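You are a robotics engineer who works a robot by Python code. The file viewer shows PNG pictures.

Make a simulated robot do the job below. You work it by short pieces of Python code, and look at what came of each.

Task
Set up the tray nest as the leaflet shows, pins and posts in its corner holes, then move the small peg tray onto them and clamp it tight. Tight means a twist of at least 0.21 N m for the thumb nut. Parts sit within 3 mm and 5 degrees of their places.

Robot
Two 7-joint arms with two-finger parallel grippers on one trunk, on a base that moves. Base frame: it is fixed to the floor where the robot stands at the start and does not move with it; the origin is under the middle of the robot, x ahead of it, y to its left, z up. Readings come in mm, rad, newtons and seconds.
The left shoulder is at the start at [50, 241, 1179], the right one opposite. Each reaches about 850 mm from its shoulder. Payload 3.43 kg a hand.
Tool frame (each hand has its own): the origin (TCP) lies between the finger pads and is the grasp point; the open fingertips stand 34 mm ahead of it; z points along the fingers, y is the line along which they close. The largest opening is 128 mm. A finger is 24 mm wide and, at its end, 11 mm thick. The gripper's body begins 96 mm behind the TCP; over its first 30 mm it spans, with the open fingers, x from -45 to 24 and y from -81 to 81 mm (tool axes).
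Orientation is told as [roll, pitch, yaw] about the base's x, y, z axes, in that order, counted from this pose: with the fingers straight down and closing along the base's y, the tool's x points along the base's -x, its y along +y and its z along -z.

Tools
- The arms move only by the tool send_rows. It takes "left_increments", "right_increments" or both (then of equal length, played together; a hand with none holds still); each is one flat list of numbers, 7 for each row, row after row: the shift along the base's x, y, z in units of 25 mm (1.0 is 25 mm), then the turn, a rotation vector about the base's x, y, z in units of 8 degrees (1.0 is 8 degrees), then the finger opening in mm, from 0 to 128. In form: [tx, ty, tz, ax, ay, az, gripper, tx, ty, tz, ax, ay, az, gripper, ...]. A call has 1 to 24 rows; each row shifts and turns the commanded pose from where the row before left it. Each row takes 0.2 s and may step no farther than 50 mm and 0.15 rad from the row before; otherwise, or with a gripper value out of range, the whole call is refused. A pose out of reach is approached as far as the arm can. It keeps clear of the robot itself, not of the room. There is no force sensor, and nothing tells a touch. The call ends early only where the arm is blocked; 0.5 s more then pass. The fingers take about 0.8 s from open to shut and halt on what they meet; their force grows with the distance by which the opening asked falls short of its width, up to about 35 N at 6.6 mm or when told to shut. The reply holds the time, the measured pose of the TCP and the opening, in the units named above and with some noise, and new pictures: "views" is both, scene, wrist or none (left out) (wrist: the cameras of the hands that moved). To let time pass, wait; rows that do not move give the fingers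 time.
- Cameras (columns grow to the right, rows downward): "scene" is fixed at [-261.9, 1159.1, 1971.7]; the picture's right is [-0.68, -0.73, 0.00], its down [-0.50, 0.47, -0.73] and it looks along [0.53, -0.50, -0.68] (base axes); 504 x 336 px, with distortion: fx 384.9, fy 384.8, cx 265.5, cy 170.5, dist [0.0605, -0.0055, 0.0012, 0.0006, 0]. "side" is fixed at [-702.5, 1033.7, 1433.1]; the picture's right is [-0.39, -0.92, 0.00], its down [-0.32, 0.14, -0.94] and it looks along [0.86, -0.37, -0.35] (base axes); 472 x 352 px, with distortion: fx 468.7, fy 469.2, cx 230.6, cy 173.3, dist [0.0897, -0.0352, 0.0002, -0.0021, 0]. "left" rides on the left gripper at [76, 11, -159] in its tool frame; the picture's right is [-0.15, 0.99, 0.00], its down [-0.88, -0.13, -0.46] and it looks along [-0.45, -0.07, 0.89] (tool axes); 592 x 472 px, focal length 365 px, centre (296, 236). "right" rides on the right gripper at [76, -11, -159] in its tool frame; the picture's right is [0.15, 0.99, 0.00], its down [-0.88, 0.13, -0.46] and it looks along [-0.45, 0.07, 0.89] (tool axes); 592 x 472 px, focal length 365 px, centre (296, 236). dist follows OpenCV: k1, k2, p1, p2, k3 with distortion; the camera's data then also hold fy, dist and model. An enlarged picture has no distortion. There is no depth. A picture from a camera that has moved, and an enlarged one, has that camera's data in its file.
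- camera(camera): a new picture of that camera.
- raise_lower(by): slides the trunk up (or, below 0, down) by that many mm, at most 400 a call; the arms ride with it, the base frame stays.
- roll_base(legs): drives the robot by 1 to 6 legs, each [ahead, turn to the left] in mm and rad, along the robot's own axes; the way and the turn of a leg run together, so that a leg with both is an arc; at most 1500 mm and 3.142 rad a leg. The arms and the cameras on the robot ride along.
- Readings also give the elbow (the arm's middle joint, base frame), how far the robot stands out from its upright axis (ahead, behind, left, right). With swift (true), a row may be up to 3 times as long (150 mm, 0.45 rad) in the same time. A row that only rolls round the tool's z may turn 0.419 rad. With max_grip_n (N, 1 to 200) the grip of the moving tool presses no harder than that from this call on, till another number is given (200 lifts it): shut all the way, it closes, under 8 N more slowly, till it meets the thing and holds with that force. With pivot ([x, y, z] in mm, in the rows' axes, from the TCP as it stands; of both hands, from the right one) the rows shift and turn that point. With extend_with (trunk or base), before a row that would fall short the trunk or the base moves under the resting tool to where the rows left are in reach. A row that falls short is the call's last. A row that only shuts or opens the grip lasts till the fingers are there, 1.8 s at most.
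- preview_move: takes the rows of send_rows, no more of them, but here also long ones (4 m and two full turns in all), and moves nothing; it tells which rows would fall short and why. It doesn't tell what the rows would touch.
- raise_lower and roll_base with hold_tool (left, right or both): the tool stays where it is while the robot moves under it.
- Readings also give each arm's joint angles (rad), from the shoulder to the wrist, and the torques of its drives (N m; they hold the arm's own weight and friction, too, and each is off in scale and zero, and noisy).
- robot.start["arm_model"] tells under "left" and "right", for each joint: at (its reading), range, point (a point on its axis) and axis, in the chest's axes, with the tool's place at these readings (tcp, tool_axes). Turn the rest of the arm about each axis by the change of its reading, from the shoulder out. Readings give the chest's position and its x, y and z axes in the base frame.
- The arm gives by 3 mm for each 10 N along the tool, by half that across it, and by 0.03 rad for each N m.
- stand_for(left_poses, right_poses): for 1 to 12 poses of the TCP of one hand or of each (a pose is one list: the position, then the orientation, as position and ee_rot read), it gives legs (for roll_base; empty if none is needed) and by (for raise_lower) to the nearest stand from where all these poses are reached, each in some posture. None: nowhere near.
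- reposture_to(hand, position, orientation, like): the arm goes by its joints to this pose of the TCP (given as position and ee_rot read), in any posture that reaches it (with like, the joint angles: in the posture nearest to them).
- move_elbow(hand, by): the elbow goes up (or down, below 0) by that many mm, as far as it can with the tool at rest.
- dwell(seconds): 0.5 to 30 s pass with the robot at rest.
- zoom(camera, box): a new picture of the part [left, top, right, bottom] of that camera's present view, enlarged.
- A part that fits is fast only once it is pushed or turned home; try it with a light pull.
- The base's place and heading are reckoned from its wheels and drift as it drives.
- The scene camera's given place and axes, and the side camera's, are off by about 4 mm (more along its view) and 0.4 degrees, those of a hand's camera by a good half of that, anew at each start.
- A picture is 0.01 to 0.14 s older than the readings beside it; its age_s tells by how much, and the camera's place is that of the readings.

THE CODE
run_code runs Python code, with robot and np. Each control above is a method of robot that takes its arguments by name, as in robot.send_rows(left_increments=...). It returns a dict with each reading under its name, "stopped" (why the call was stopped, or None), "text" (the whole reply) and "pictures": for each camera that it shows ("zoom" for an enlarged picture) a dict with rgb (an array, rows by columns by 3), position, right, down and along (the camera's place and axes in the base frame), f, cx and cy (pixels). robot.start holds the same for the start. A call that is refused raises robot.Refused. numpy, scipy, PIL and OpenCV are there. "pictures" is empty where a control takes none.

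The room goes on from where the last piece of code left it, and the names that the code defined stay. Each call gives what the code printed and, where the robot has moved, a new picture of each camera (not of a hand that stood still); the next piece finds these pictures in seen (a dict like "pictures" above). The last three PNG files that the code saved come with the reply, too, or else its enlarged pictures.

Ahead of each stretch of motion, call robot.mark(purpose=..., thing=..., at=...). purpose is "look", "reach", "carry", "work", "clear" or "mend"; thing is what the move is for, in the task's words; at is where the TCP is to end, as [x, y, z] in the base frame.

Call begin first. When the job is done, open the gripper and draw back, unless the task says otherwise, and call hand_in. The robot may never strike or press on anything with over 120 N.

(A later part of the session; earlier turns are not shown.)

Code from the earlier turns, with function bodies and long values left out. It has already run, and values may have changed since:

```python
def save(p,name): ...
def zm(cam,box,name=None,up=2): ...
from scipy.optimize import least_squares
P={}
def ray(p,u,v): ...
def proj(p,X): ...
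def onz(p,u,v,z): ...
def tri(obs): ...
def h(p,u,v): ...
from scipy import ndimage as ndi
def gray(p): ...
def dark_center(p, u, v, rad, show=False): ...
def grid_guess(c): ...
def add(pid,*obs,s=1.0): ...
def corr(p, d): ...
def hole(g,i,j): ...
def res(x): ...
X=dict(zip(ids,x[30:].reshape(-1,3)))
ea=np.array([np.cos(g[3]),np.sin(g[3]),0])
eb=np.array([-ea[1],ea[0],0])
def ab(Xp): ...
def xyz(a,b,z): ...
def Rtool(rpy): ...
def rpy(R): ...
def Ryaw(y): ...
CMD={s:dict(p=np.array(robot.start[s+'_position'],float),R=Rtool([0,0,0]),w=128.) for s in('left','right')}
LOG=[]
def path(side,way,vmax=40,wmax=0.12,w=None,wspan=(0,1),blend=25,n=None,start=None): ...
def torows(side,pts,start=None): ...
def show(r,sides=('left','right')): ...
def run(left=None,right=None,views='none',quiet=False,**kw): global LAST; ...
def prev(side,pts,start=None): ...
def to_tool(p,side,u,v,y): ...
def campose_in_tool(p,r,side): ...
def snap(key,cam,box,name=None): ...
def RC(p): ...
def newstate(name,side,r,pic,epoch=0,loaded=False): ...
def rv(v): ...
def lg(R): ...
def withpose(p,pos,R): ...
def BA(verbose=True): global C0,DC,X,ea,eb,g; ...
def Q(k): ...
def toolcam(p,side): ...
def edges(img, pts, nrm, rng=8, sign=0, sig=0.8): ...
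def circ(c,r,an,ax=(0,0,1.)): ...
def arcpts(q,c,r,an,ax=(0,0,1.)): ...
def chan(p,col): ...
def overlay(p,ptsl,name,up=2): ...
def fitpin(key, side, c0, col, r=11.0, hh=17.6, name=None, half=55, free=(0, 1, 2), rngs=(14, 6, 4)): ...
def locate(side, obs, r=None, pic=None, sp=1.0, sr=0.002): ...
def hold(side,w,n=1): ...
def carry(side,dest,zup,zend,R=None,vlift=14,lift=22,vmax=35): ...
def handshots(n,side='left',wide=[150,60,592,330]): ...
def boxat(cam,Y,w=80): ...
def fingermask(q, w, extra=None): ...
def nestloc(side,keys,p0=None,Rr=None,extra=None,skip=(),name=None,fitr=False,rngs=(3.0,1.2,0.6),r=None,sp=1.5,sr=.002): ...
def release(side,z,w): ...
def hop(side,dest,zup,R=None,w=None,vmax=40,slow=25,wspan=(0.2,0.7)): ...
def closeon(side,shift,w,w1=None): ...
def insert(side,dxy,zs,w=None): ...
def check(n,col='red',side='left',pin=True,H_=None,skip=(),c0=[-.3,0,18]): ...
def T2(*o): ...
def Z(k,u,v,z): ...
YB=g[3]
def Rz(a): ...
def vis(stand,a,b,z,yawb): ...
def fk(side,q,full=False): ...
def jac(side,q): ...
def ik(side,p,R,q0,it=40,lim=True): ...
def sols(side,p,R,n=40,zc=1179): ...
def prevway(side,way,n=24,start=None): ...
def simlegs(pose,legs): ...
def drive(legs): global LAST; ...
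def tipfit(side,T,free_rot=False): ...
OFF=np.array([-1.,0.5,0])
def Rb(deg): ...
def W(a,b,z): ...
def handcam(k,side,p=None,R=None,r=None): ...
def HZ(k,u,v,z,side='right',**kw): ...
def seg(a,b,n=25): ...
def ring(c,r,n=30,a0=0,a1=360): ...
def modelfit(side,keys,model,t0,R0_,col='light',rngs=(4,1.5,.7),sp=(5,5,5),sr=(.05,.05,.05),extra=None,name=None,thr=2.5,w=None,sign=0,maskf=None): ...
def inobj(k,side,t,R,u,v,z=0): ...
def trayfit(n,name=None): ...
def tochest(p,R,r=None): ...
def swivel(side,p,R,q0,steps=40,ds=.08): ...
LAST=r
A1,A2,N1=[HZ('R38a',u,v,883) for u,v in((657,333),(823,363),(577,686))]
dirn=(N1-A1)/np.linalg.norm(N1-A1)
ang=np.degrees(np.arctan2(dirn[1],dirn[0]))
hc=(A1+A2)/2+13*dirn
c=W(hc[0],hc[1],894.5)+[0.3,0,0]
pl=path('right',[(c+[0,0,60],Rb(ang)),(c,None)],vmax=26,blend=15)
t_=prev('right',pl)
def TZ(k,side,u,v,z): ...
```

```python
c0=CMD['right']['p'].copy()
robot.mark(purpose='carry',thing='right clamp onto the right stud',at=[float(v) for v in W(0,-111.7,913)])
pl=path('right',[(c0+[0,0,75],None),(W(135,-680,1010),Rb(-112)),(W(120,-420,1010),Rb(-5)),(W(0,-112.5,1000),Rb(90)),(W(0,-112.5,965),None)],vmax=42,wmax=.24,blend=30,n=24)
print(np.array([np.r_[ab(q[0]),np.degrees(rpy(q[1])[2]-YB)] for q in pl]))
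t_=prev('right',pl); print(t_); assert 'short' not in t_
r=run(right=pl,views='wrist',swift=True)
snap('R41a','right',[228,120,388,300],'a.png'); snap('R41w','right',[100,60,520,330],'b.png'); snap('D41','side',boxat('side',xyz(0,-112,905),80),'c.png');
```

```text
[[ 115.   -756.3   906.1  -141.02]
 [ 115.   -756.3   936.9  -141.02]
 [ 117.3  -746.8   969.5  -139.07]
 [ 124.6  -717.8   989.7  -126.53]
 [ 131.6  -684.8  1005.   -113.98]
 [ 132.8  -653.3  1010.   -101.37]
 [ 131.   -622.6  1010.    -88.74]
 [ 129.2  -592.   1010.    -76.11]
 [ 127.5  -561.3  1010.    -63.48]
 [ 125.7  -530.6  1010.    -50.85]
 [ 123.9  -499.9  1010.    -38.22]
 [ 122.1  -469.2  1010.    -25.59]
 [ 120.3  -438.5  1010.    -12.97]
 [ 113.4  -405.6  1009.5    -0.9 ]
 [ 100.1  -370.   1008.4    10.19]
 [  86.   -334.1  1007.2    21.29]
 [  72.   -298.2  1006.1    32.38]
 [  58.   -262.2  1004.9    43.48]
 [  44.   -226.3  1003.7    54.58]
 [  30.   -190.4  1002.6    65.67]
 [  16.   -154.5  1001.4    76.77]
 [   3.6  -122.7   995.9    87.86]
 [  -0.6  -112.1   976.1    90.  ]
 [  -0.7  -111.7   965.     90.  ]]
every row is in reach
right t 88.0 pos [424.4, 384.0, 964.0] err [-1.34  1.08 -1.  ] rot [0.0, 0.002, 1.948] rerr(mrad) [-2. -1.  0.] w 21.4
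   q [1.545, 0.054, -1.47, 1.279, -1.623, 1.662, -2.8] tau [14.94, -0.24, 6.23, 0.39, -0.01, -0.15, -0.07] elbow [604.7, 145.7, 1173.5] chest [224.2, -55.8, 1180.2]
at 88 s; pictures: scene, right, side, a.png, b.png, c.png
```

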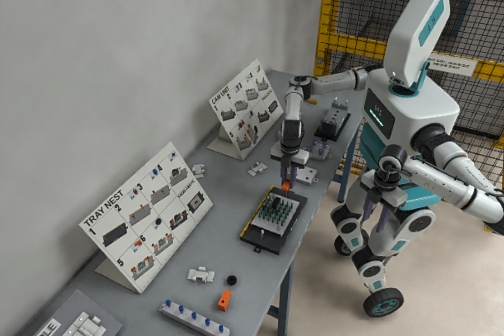

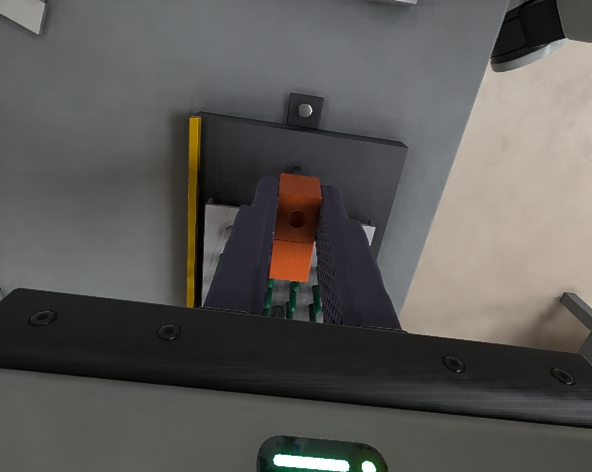

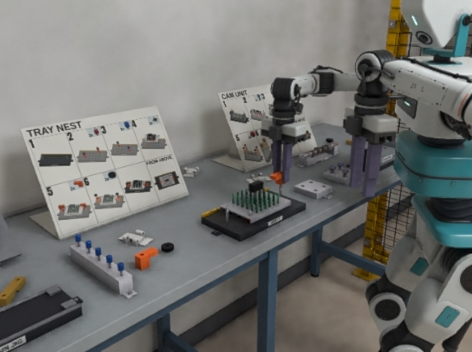

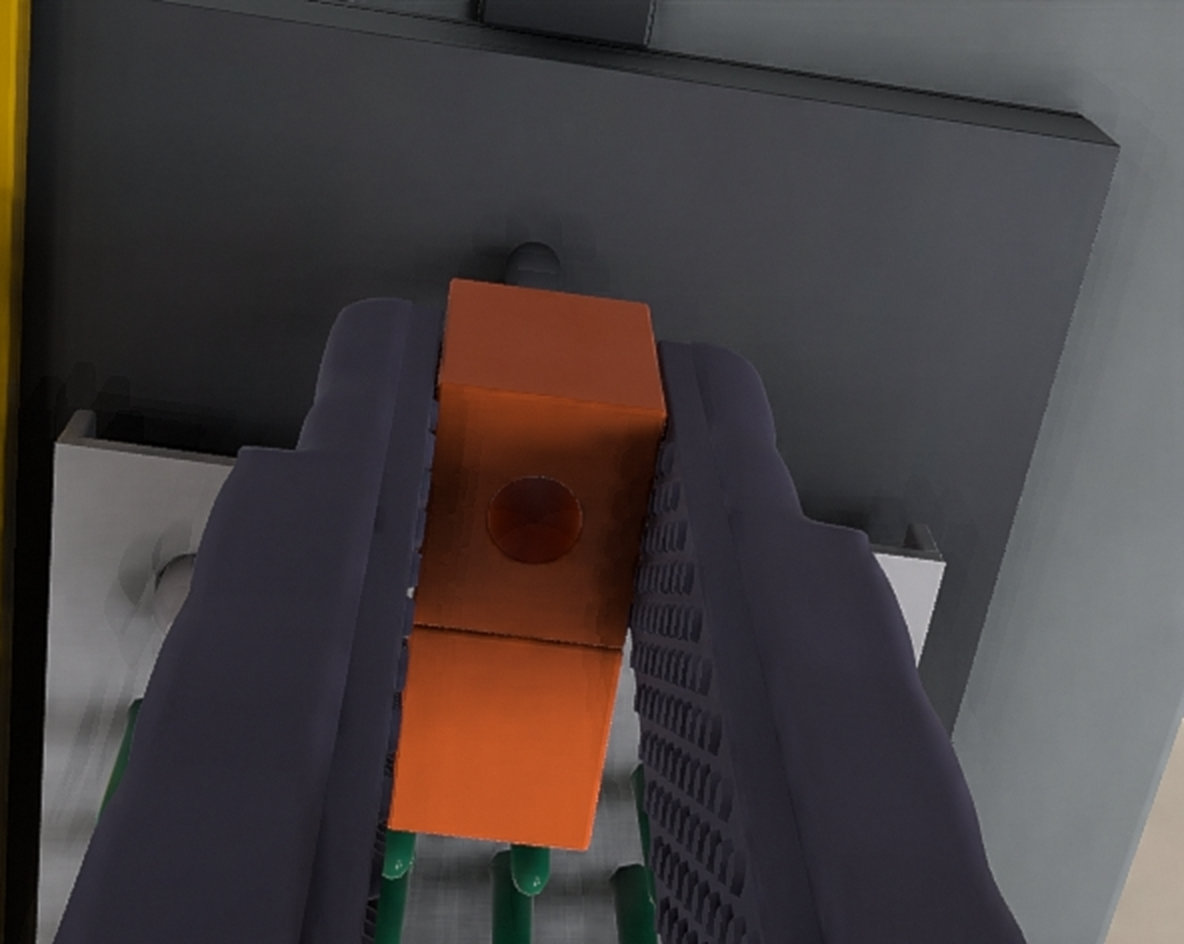

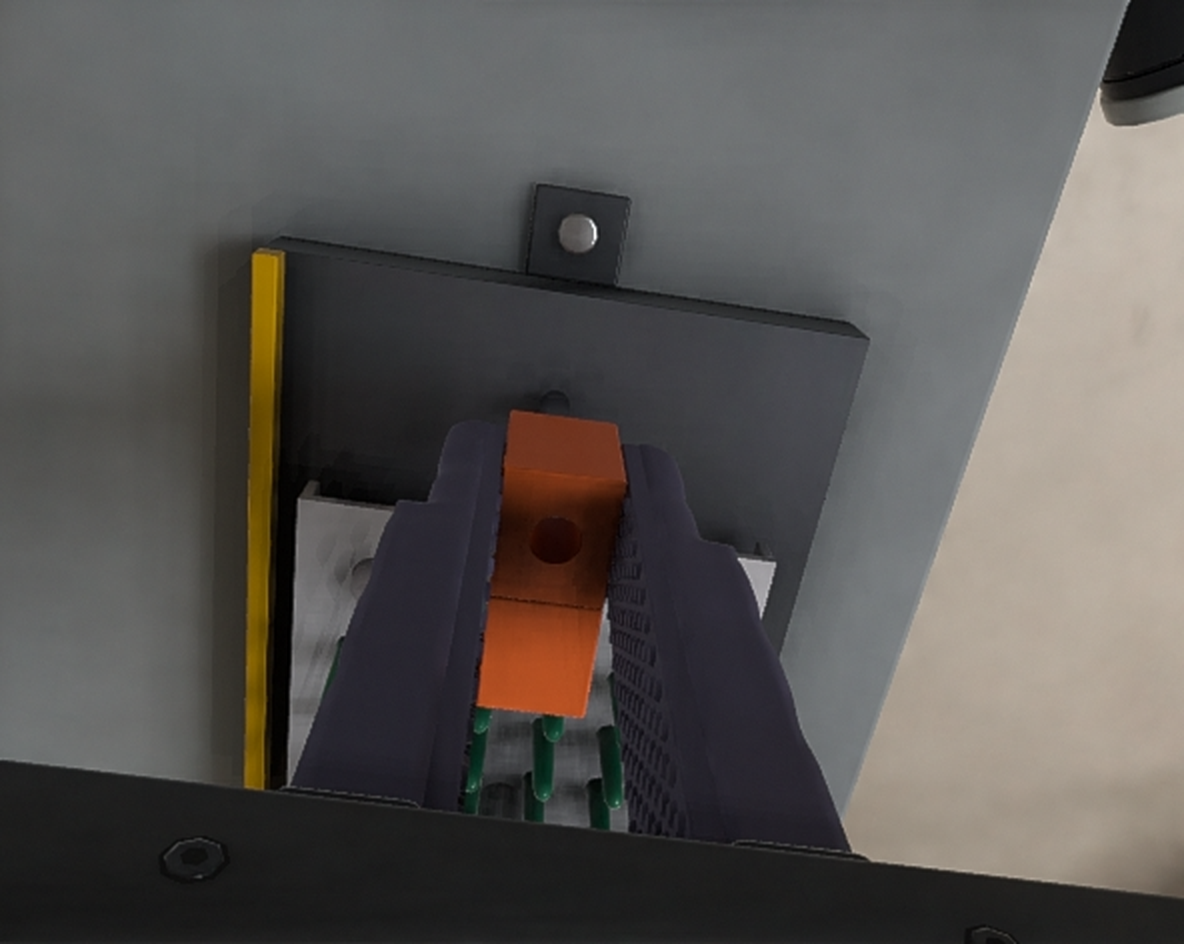

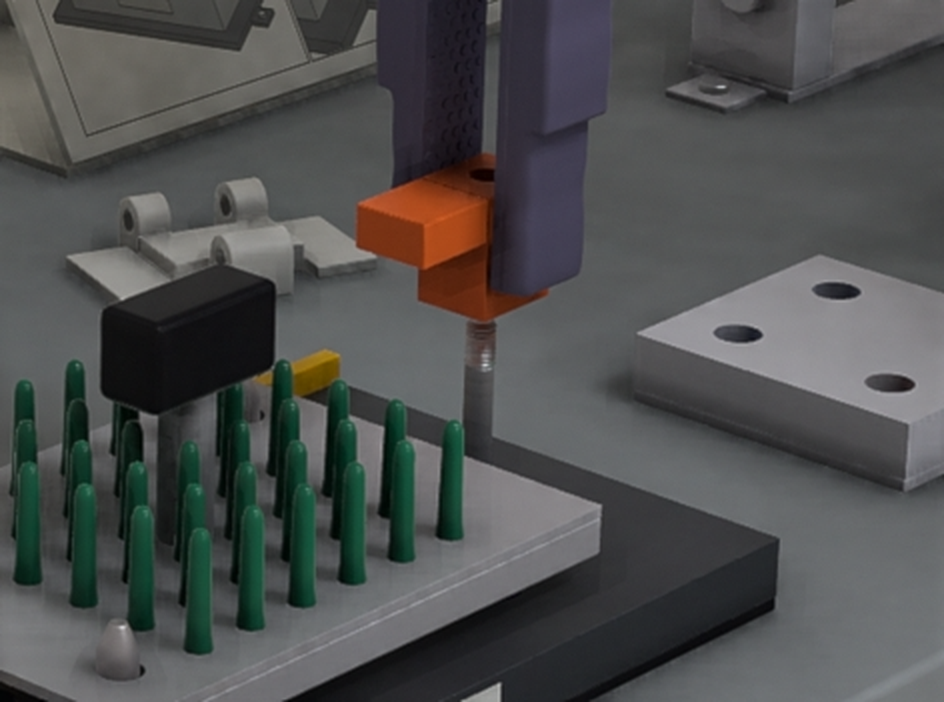

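```python
SR=X['studR'].copy(); SL=X['studL'].copy()
obs=[('R41a',X['cNR'],1120/2,147/2),('R41a',X['bNR'],1082/2,114/2),('R41a',np.r_[SR[:2],869.6],534/2,267.5/2),('R41a',xyz(60,-85,889.9),55/2,442/2),('R41a',xyz(-60,-85,889.9),945/2,562/2)]
p,R,e=locate('right',obs,sp=np.array([3,3,1.]),sr=.002); print(ab(p),e,lg(R@CMD['right']['R'].T)*1000,p-CMD['right']['p'])
print([TZ('R41a','right',u,v,10) for u,v in((534.5,519.5),(440,384),(666,413),(390,828),(590,851))],[TZ('R41a','right',u,v,43) for u,v in((451,279),(648,304))])
bore=np.array([-0.15,0,43]); print('bore bottom',ab(p+R@bore),'stud',ab(SR))
qd=Q('D41'); print((proj(qd,[SR,p+R@(bore+[13,11,0]),p+R@(bore+[-13,11,0]),p+R@(bore+[-13,-11,0]),p+R@np.array([-37.6,11,10]),p+R@np.array([-37.6,-11,10])])*2).round(1))
print('seen stud (481,322?) (548,293) (486,319) (419,300) (423,225) (358,207)')
for nm,u,v,z in(('screw',578,233,856),('strip',252,251,877),('strip2',279,253,877),('FR bottom',282,236,851)): print(nm,HZ('R41w',u,v,z,p=p,R=R))
```

```text
[   0.1 -112.   964.2] 0.6851623751473667 [-2.98 -0.65  1.62] [ 0.89 -0.02 -0.79]
[array([-0.15, -0.17, 10.  ]), array([ 12.42, -11.03,  10.  ]), array([12.65, 10.57, 10.  ]), array([-37.94, -10.1 ,  10.  ]), array([-37.73,  11.38,  10.  ])] [array([ 12.33, -11.25,  43.  ]), array([12.67, 10.62, 43.  ])]
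bore bottom [   0.1 -112.   921.2] stud [   0.1 -111.7  914.3]
[[480.7 322.8]
 [549.7 294.6]
 [484.1 322.1]
 [415.9 299.2]
 [425.  223.2]
 [356.1 200.9]]
seen stud (481,322?) (548,293) (486,319) (419,300) (423,225) (358,207)
screw [   0.4 -151.9  856. ]
strip [  75.4 -139.7  877. ]
strip2 [  69.2 -140.2  877. ]
FR bottom [  74.6 -139.5  851. ]
at 88 s; pictures: none, as the robot has not moved
```

```python
c0=CMD['right']['p'].copy(); Rg=Rz(-0.018)@CMD['right']['R']; dxy=-0.2*ea+0.3*eb
r=run(right=[(np.array([c0[0],c0[1],z])+dxy,Rg,8) for z in(963,959.5,956.5,953.5,950.5)],views='none')
e=r['right_position'][2]-CMD['right']['p'][2]
if e<1.8:
    c0=CMD['right']['p'].copy()
    r=run(right=[(np.array([c0[0],c0[1],z]),Rg,8) for z in(946,937,927,919,914,911.5)],views='wrist')
snap('R42a','right',[228,120,388,300],'a.png'); snap('R42w','right',[100,60,520,330],'b.png'); snap('D42','side',boxat('side',xyz(0,-112,905),80),'c.png');
```

```text
right t 89.2 pos [424.3, 383.2, 948.8] err [-1.15  0.07 -1.7 ] rot [0.001, 0.002, 1.932] rerr(mrad) [-2.  0.  2.] w 21.4
   q [1.524, 0.056, -1.484, 1.279, -1.639, 1.639, -2.784] tau [15.38, -0.93, 5.88, 0.47, -0.03, -0.07, -0.13] elbow [606.1, 148.2, 1165.1] chest [224.3, -55.8, 1180.2]
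right t 90.7 pos [423.3, 383.1, 911.6] err [-2.15 -0.03  0.1 ] rot [0.001, 0.0, 1.932] rerr(mrad) [-0.  1.  2.] w 21.4
   q [1.466, 0.056, -1.525, 1.274, -1.681, 1.578, -2.787] tau [13.44, -1.18, 4.36, 0.13, -0.26, -0.21, -0.21] elbow [606.3, 145.2, 1148.9] chest [224.0, -56.3, 1180.3]
at 91 s; pictures: scene, right, side, a.png, b.png, c.png
```

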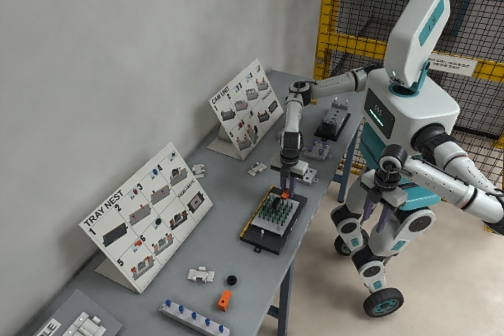

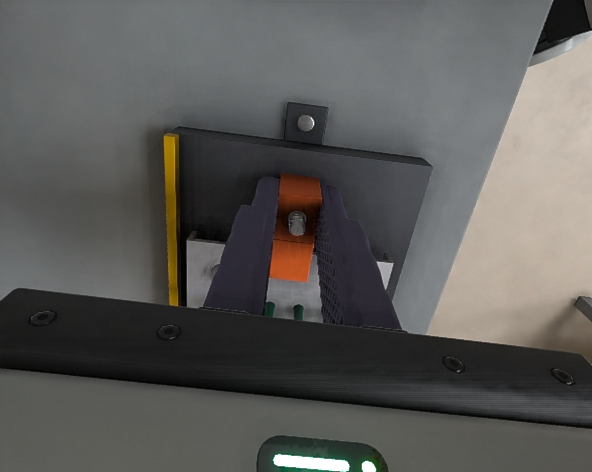

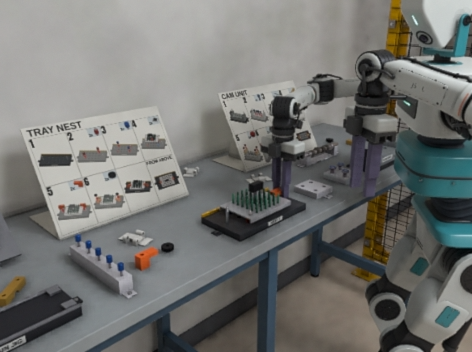

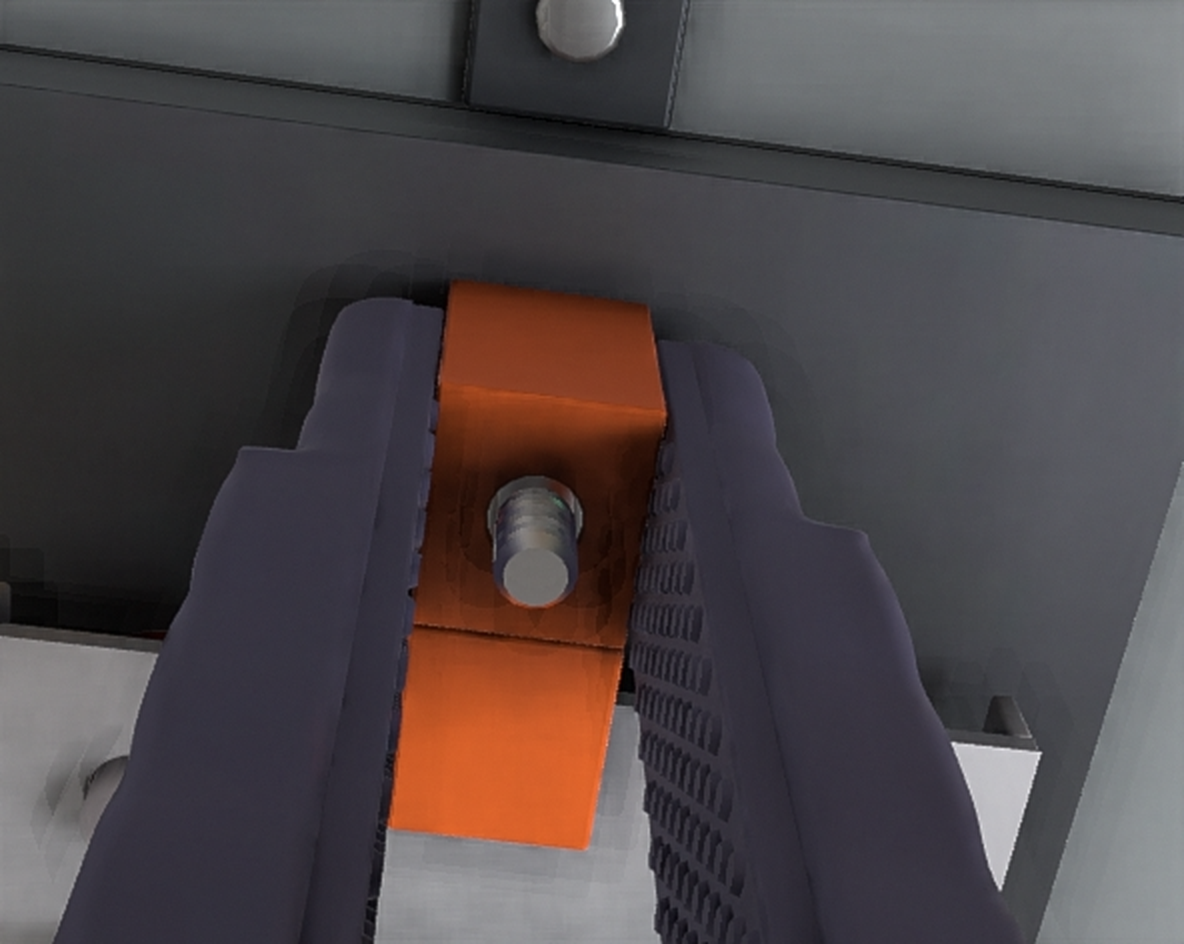

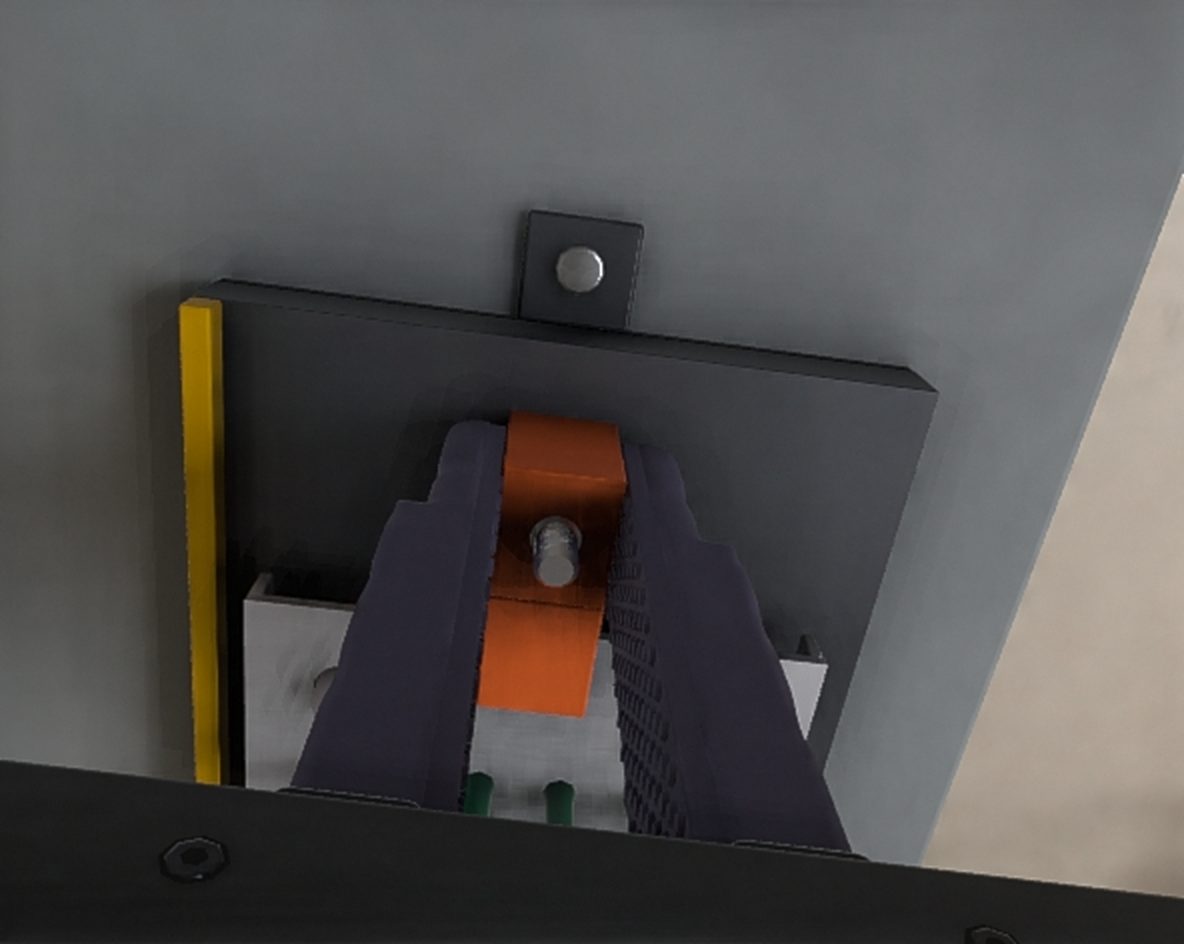

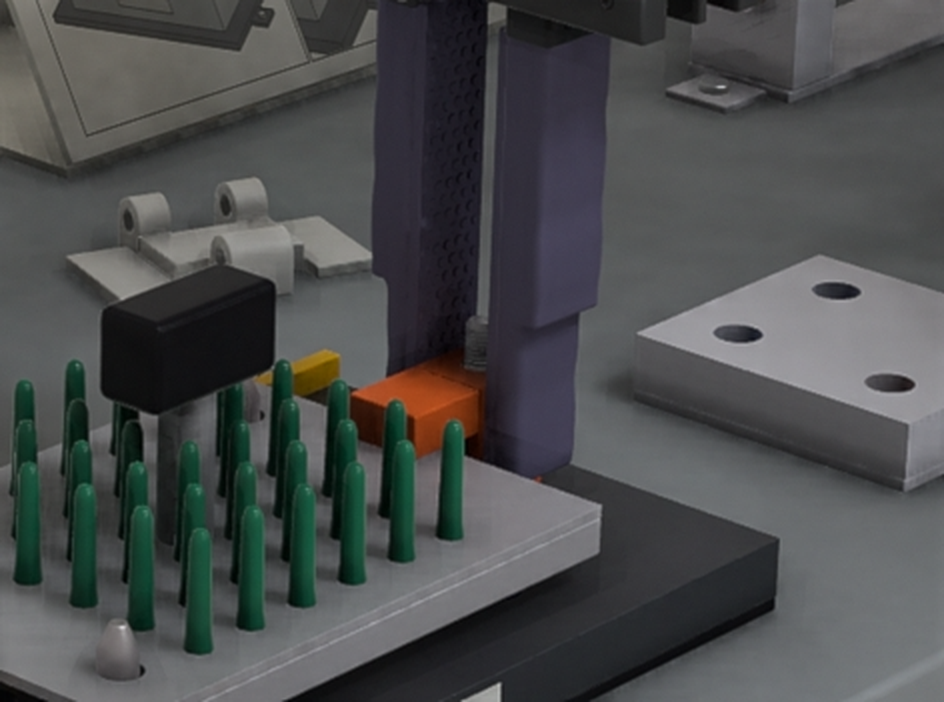

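```python
SCR=xyz(0.3,-151.9,856)
obs=[('R42w',X['cNR'],938/2,393/2),('R42w',X['bNR'],908/2,367/2),('R42a',SR,536/2,577/2),('R42w',xyz(74.6,-139.5,851),223/2,279/2),('R42w',SCR,579/2,269/2)]
p,R,e=locate('right',obs,sp=np.array([3,3,1.]),sr=.002); print(ab(p),e,lg(R@CMD['right']['R'].T)*1000,p-CMD['right']['p'])
cs=[ab(p+R@TZ('R42a','right',u,v,10)) for u,v in((440,385),(666,413),(390,828),(590,851))]; d=(cs[2]+cs[3]-cs[0]-cs[1]); ang=np.degrees(np.arctan2(d[1],d[0])); print(cs,ang)
assert abs(ang-90)<1.5
c0=CMD['right']['p'].copy()
robot.mark(purpose='clear',thing='right clamp',at=[float(c0[0]),float(c0[1]),975.])
r=run(right=[(c0+[0,0,1.2],CMD['right']['R'],8),(c0+[0,0,1.2],CMD['right']['R'],40)],quiet=True)
c0=CMD['right']['p'].copy()
for yn in(-60,-90,-120):
    pl=path('right',[(c0+[0,0,85],None),(W(150,-450,1005),Rb((90+yn)/2)),(W(271,-773,975),Rb(yn)),(W(271,-773,925),None)],vmax=42,wmax=.145,blend=30,w=46,wspan=(.2,.6))
    print(yn,len(pl),prev('right',pl))
```

```text
[   0.2 -112.5  913.1] 0.5738783103072652 [0.09 3.08 1.32] [ 1.44 -0.62  1.59]
[array([  10.9, -125. ,  903. ]), array([ -10.6, -124.9,  903.1]), array([ 10.9, -74.7, 903.1]), array([-10.6, -74.5, 903.2])] 90.0
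-60 23 every row is in reach
-90 27 every row is in reach
-120 30 every row is in reach
at 91 s; pictures: scene, right, side
```

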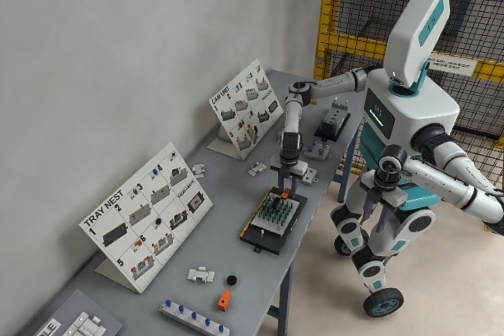

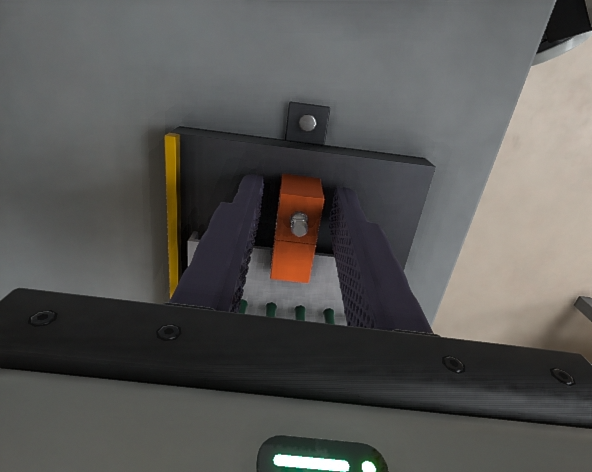

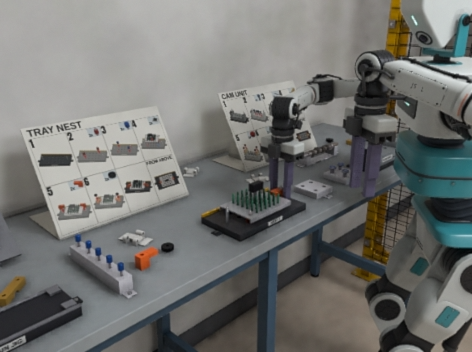

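```python
d=W(270.8,-774.3,889.3)
robot.mark(purpose='reach',thing='thumb nut for the right stud',at=[float(v) for v in d])
pl=path('right',[(c0+[0,0,85],None),(W(150,-450,1005),Rb(15)),(d+[0,0,80],Rb(-55)),(d+[0,0,4],None)],vmax=45,wmax=.148,blend=30,w=47,wspan=(.2,.6),n=23)
pl.append((d,pl[-1][1],47))
print(np.array([np.r_[ab(q[0]),np.degrees(rpy(q[1])[2]-YB)] for q in pl])[[0,1,2,3,-5,-4,-3,-2,-1]])
rows=np.array(torows('right',pl)).reshape(-1,7); print(np.linalg.norm(rows[:,:3],axis=1).max()*25,np.linalg.norm(rows[:,3:6],axis=1).max()*np.radians(8))
t_=prev('right',pl); print(t_); assert 'short' not in t_
r=run(right=pl,views='wrist')
snap('R43a','right',[238,145,362,244],'a.png');
```

```text
[[  -0.9  -111.4   925.8    88.97]
 [  -0.9  -111.4   960.7    88.97]
 [   3.3  -121.    993.3    87.72]
 [  18.3  -154.6   998.6    79.5 ]
 [ 264.4  -758.3   969.2   -52.06]
 [ 270.   -773.4   941.3   -55.  ]
 [ 270.1  -773.5   906.4   -55.  ]
 [ 270.1  -773.5   893.3   -55.  ]
 [ 270.1  -773.5   889.3   -55.  ]]
41.10093103212389 0.14350181728787254
every row is in reach
right t 96.5 pos [918.7, -133.1, 887.1] err [-2.45 -0.38 -2.2 ] rot [-0.003, 0.001, -0.583] rerr(mrad) [-2.  2. -0.] w 46.5
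   q [1.408, 1.834, -1.628, 1.56, -1.525, 1.361, -1.768] tau [3.11, 1.68, 6.07, 0.38, -0.02, -0.11, -0.1] elbow [697.0, -327.5, 1186.4] chest [225.2, -55.4, 1176.7]
at 97 s; pictures: scene, right, side, a.png
```

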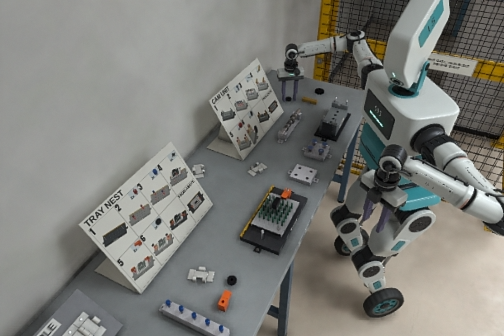

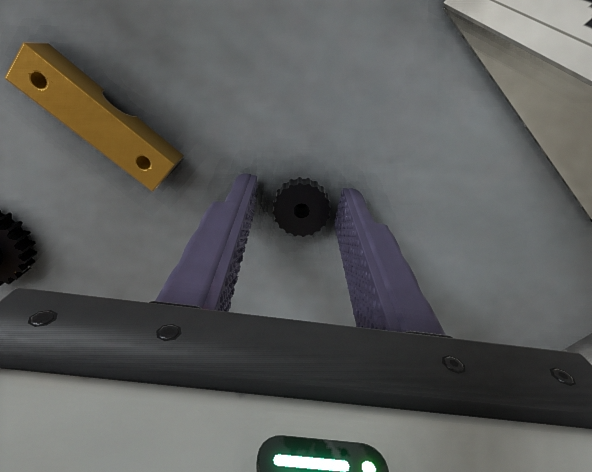

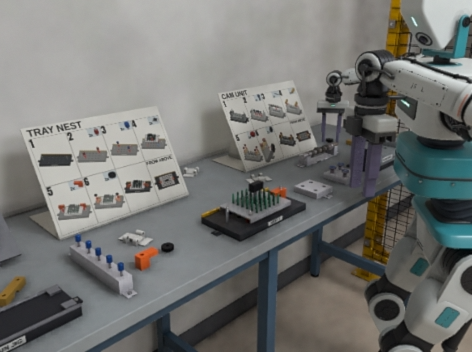

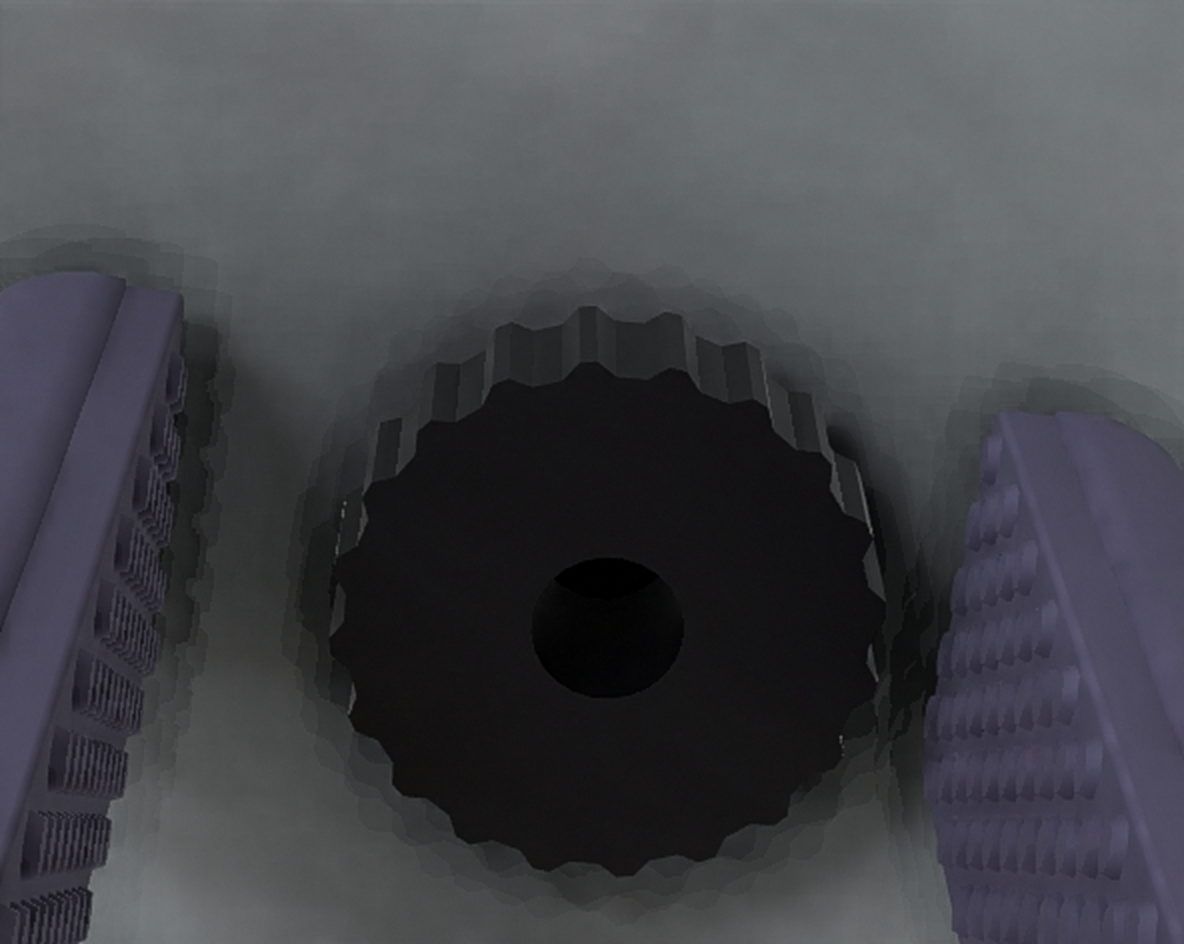

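```python
tips=[(331,640),(337,574),(366,493),(423,425),(500,381),(592,362),(680,370),(760,405),(826,460),(867,527),(885,606),(876,685),(838,762),(783,821),(711,859),(628,875),(541,870),(463,839),(397,790),(352,718)]
def circfit(Pn):
    A=np.c_[2*Pn[:,:2],np.ones(len(Pn))]; s=np.linalg.lstsq(A,(Pn[:,:2]**2).sum(1),rcond=None)[0]; return s[:2],np.sqrt(s[2]+s[:2]@s[:2])
for z in(22,23,24):
    Pn=np.array([TZ('R43a','right',u,v,z) for u,v in tips]); print(z,circfit(Pn),TZ('R43a','right',608,627.5,z),np.linalg.norm(TZ('R43a','right',532,627,z)-TZ('R43a','right',684,627,z)))
top=TZ('R43a','right',592,362,23); q=toolcam(P['R43a'],'right')
for dz in(8,9,10,11): print(dz,proj(q,top+[0,0,dz])*2,'seen 589,306')
top=TZ('R43a','right',608,697,23)
for dz in(12,14,16,18): print(dz,proj(q,top+[0,0,dz])*2,'seen 607,599')
print(np.degrees(np.arctan2(*(Pn[:,:2]-circfit(Pn)[0]).T[::-1])).round())
# nut height by stereo of the three right-hand views
u,v,_,_=dark_center(P['R37n'],*(proj(handcam('R37n','right'),xyz(271,-773,864.5))),40)
print(tri([(handcam('R37n','right'),u,v),h(handcam('R31c','right'),534,479)]))
print(tipfit('right',[('R43a',46.5,1,-1,183,294),('R43a',46.5,1,1,1001,412)]))
```

```text
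22 (array([-0.4,  2.4]), np.float64(15.82375472110004)) [-0.32  2.4  22.  ] 8.642343432194766
23 (array([-0.82,  2.47]), np.float64(15.90998687529432)) [-0.74  2.48 23.  ] 8.681917990858931
24 (array([-1.24,  2.55]), np.float64(15.99693683361148)) [-1.16  2.56 24.  ] 8.732840316872856
8 [590.91 316.44] seen 589,306
9 [590.78 310.97] seen 589,306
10 [590.65 305.55] seen 589,306
11 [590.53 300.18] seen 589,306
12 [605.68 615.81] seen 607,599
14 [605.31 603.07] seen 607,599
16 [604.95 590.54] seen 607,599
18 [604.6  578.22] seen 607,599
[-101.  -86.  -67.  -48.  -31.  -12.    6.   23.   41.   59.   77.   94.  114.  131.  149.  167. -174. -156. -138. -119.]
(array([ 921.72, -132.02,  863.92]), [0.2, 0.2])
(array([-0.28,  0.09,  0.34]), array([-0.1 ,  0.68,  0.1 , -0.69]))
at 97 s; pictures: none, as the robot has not moved
```

```python
sh=CMD['right']['R']@np.array([-0.8,2.3,0])
c=CMD['right']['p']+sh; Rr_=CMD['right']['R']
r=run(right=[(c,Rr_,47),(c,Rr_,42),(c,Rr_,20),(c,Rr_,20)],views='wrist')
snap('R44a','right',[238,145,362,244],None)
def nutfit(key,side,c0,name=None,free=(0,1)):
    # bore rim on the top face (dark bore in dark face) + outline of far half
    q=toolcam(P[key],side); img=np.log(ndi.gaussian_filter(gray(q),1.0)+3); c=np.array(c0,float); an=np.linspace(0,2*np.pi,60,endpoint=False); rr=4.33
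    for rng in(22,8,4):
        u,n=arcpts(q,c,rr,an); e,s=edges(img,u,n,rng,+1)
        def f(d):
            cc=c.copy(); cc[list(free)]+=d[:-1]; v,m=arcpts(q,cc,rr+d[-1],an); return np.r_[np.sum((e-v)*m,1),d[-1]*5]
        s_=least_squares(f,np.zeros(len(free)+1),loss='soft_l1',f_scale=.5); c[list(free)]+=s_.x[:-1]
    if name:
        qq=dict(q); qq['rgb']=(255*(np.asarray(q['rgb'],float)/255)**.6); overlay(qq,[e,arcpts(q,c,15.95,an)[0]],name)
    return c,round(rr+s_.x[-1],2),round(float(np.median(np.abs(s_.fun))),2)
print(nutfit('R44a','right',[0,0,23.2],'a.png'))
```

```text
right t 98.1 pos [922.1, -132.0, 886.9] err [-0.98 -0.76 -2.4 ] rot [0.003, 0.0, -0.582] rerr(mrad) [ 3. -2.  1.] w 30.0
   q [1.407, 1.829, -1.627, 1.553, -1.524, 1.354, -1.77] tau [3.33, 1.7, 5.92, -0.34, 0.05, -0.09, -0.13] elbow [701.0, -325.0, 1185.1] chest [225.1, -55.4, 1176.7]
(array([-0.13, -0.12, 23.2 ]), np.float64(4.32), 0.22)
at 98 s; pictures: scene, right, side, a.png
```

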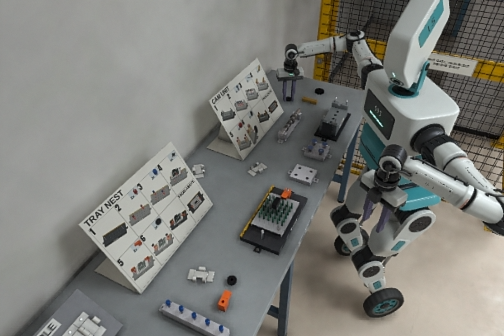

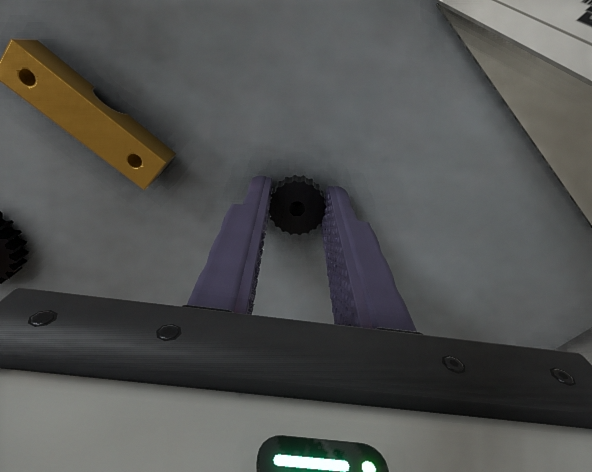

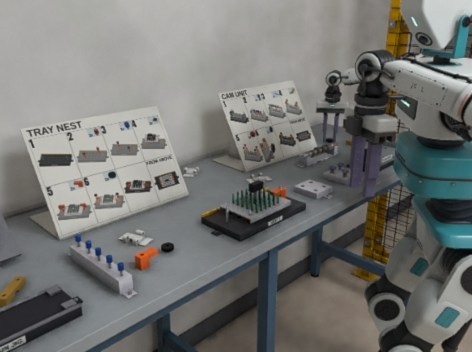

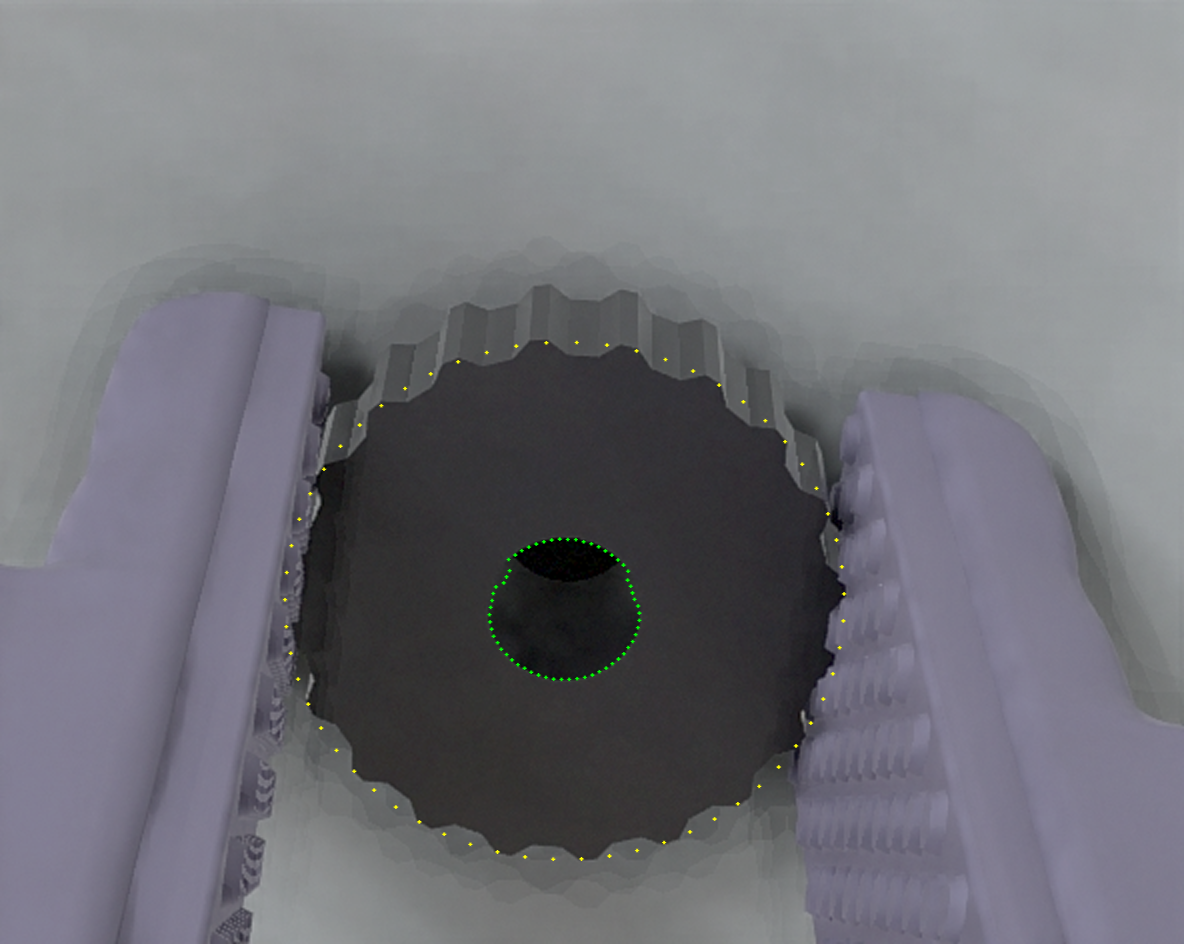

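```python
def rob2base(x,y,z,yawdeg):
    cp=np.array(LAST['chest position']); hd=LAST['robot x, y, heading'][2]
    return Rz(hd)@np.array([x,y,0.])+[cp[0],cp[1],z], Ryaw(hd+np.radians(yawdeg))
cp_,cR_=rob2base(380,-130,1030,45); print(ab(cp_))
c0=CMD['right']['p'].copy()
robot.mark(purpose='carry',thing='thumb nut to the right stud',at=[float(v) for v in W(0,-112,955)])
pl=path('right',[(c0+[0,0,70],None),(W(200,-680,1015),Rb(-25)),(cp_,cR_)],vmax=42,wmax=.14,blend=30)
t_=prev('right',pl); print(len(pl),t_); assert 'short' not in t_
r=run(right=pl)
cp=LAST['chest position']; pose=[cp[0],cp[1],LAST['robot x, y, heading'][2]]
S=xyz(-365,-228,0)+OFF; hd=YB+np.radians(20); d=S[:2]-pose[:2]; h1=np.arctan2(d[1],d[0])
legs=[[0.,float(h1-pose[2])],[float(np.linalg.norm(d)),0.],[0.,float(hd-h1)]]; print(legs,np.degrees(h1-YB))
```

```text
[  26.9 -303.  1030. ]
21 every row is in reach
right t 102.7 pos [519.5, 215.1, 1029.7] err [-2.35 -0.12 -0.3 ] rot [0.002, -0.002, 1.855] rerr(mrad) [1. 2. 1.] w 30.0
   q [1.62, 0.648, -1.321, 2.016, -1.412, 1.799, -2.536] tau [11.73, -0.03, 5.71, -0.43, -0.05, -0.17, -0.07] elbow [735.7, 16.5, 1193.8] chest [224.2, -55.7, 1174.1]
[[0.0, 0.9526656220600813], [218.72621748983184, 0.0], [0.0, -1.295619399120873]] 94.23352342490175
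at 103 s; pictures: scene, right, side
```

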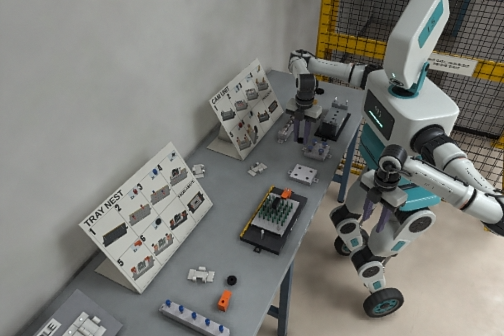

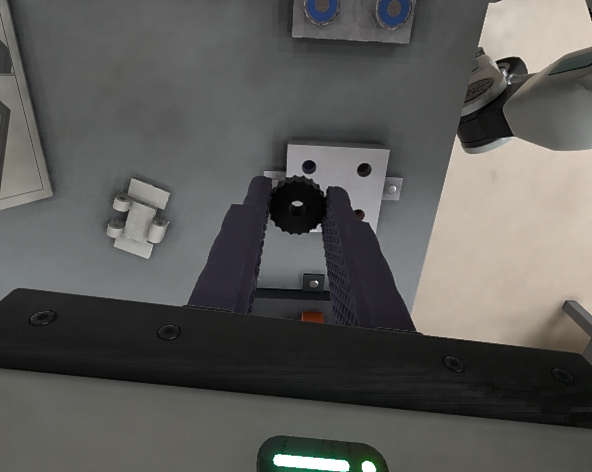

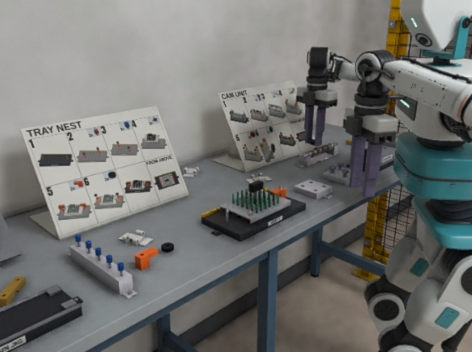

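```python
def drive(legs):
    global LAST
    o=LAST; r=robot.roll_base(legs=legs); LAST=r; LOG.append(r)
    Rd=Rz(r['robot x, y, heading'][2]-o['robot x, y, heading'][2]); a=np.array(o['chest position'])*[1,1,0]; b=np.array(r['chest position'])*[1,1,0]
    for s in CMD: CMD[s]['p']=Rd@(CMD[s]['p']-a)+b; CMD[s]['R']=Rd@CMD[s]['R']
    print(r['stopped']); show(r); return r
r=drive(legs)
print(ab(np.array(r['chest position'])-OFF),np.degrees(r['robot x, y, heading'][2]-YB))
snap('R45w','right',[100,60,520,330],'a.png'); snap('L45w','left',[100,60,520,330],'b.png');
```

```text
None
left t 110.0 pos [136.1, 618.2, 1067.9] err [ 0.14  1.53 -2.1 ] rot [0.003, -0.005, 1.079] rerr(mrad) [6. 0. 0.] w 44.8
   q [-0.403, 1.726, 0.82, 2.196, 1.93, -1.812, 1.134] tau [5.45, 8.47, 5.43, -2.16, 0.03, 0.01, -0.05] elbow [-152.7, 616.2, 1228.0] chest [130.9, 142.9, 1174.5]
right t 110.0 pos [504.9, 290.7, 1029.8] err [-0.75  0.97 -0.2 ] rot [0.0, 0.001, 1.486] rerr(mrad) [-1.  0. -3.] w 30.0
   q [1.62, 0.646, -1.321, 2.012, -1.41, 1.803, -2.534] tau [12.83, -0.78, 5.55, -0.54, 0.02, -0.05, -0.1] elbow [631.4, 27.5, 1193.1] chest [130.9, 142.9, 1174.5]
[-362.5 -227.1 1174.5] 18.736844471378866
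at 110 s; pictures: scene, right, left, side, a.png, b.png
```

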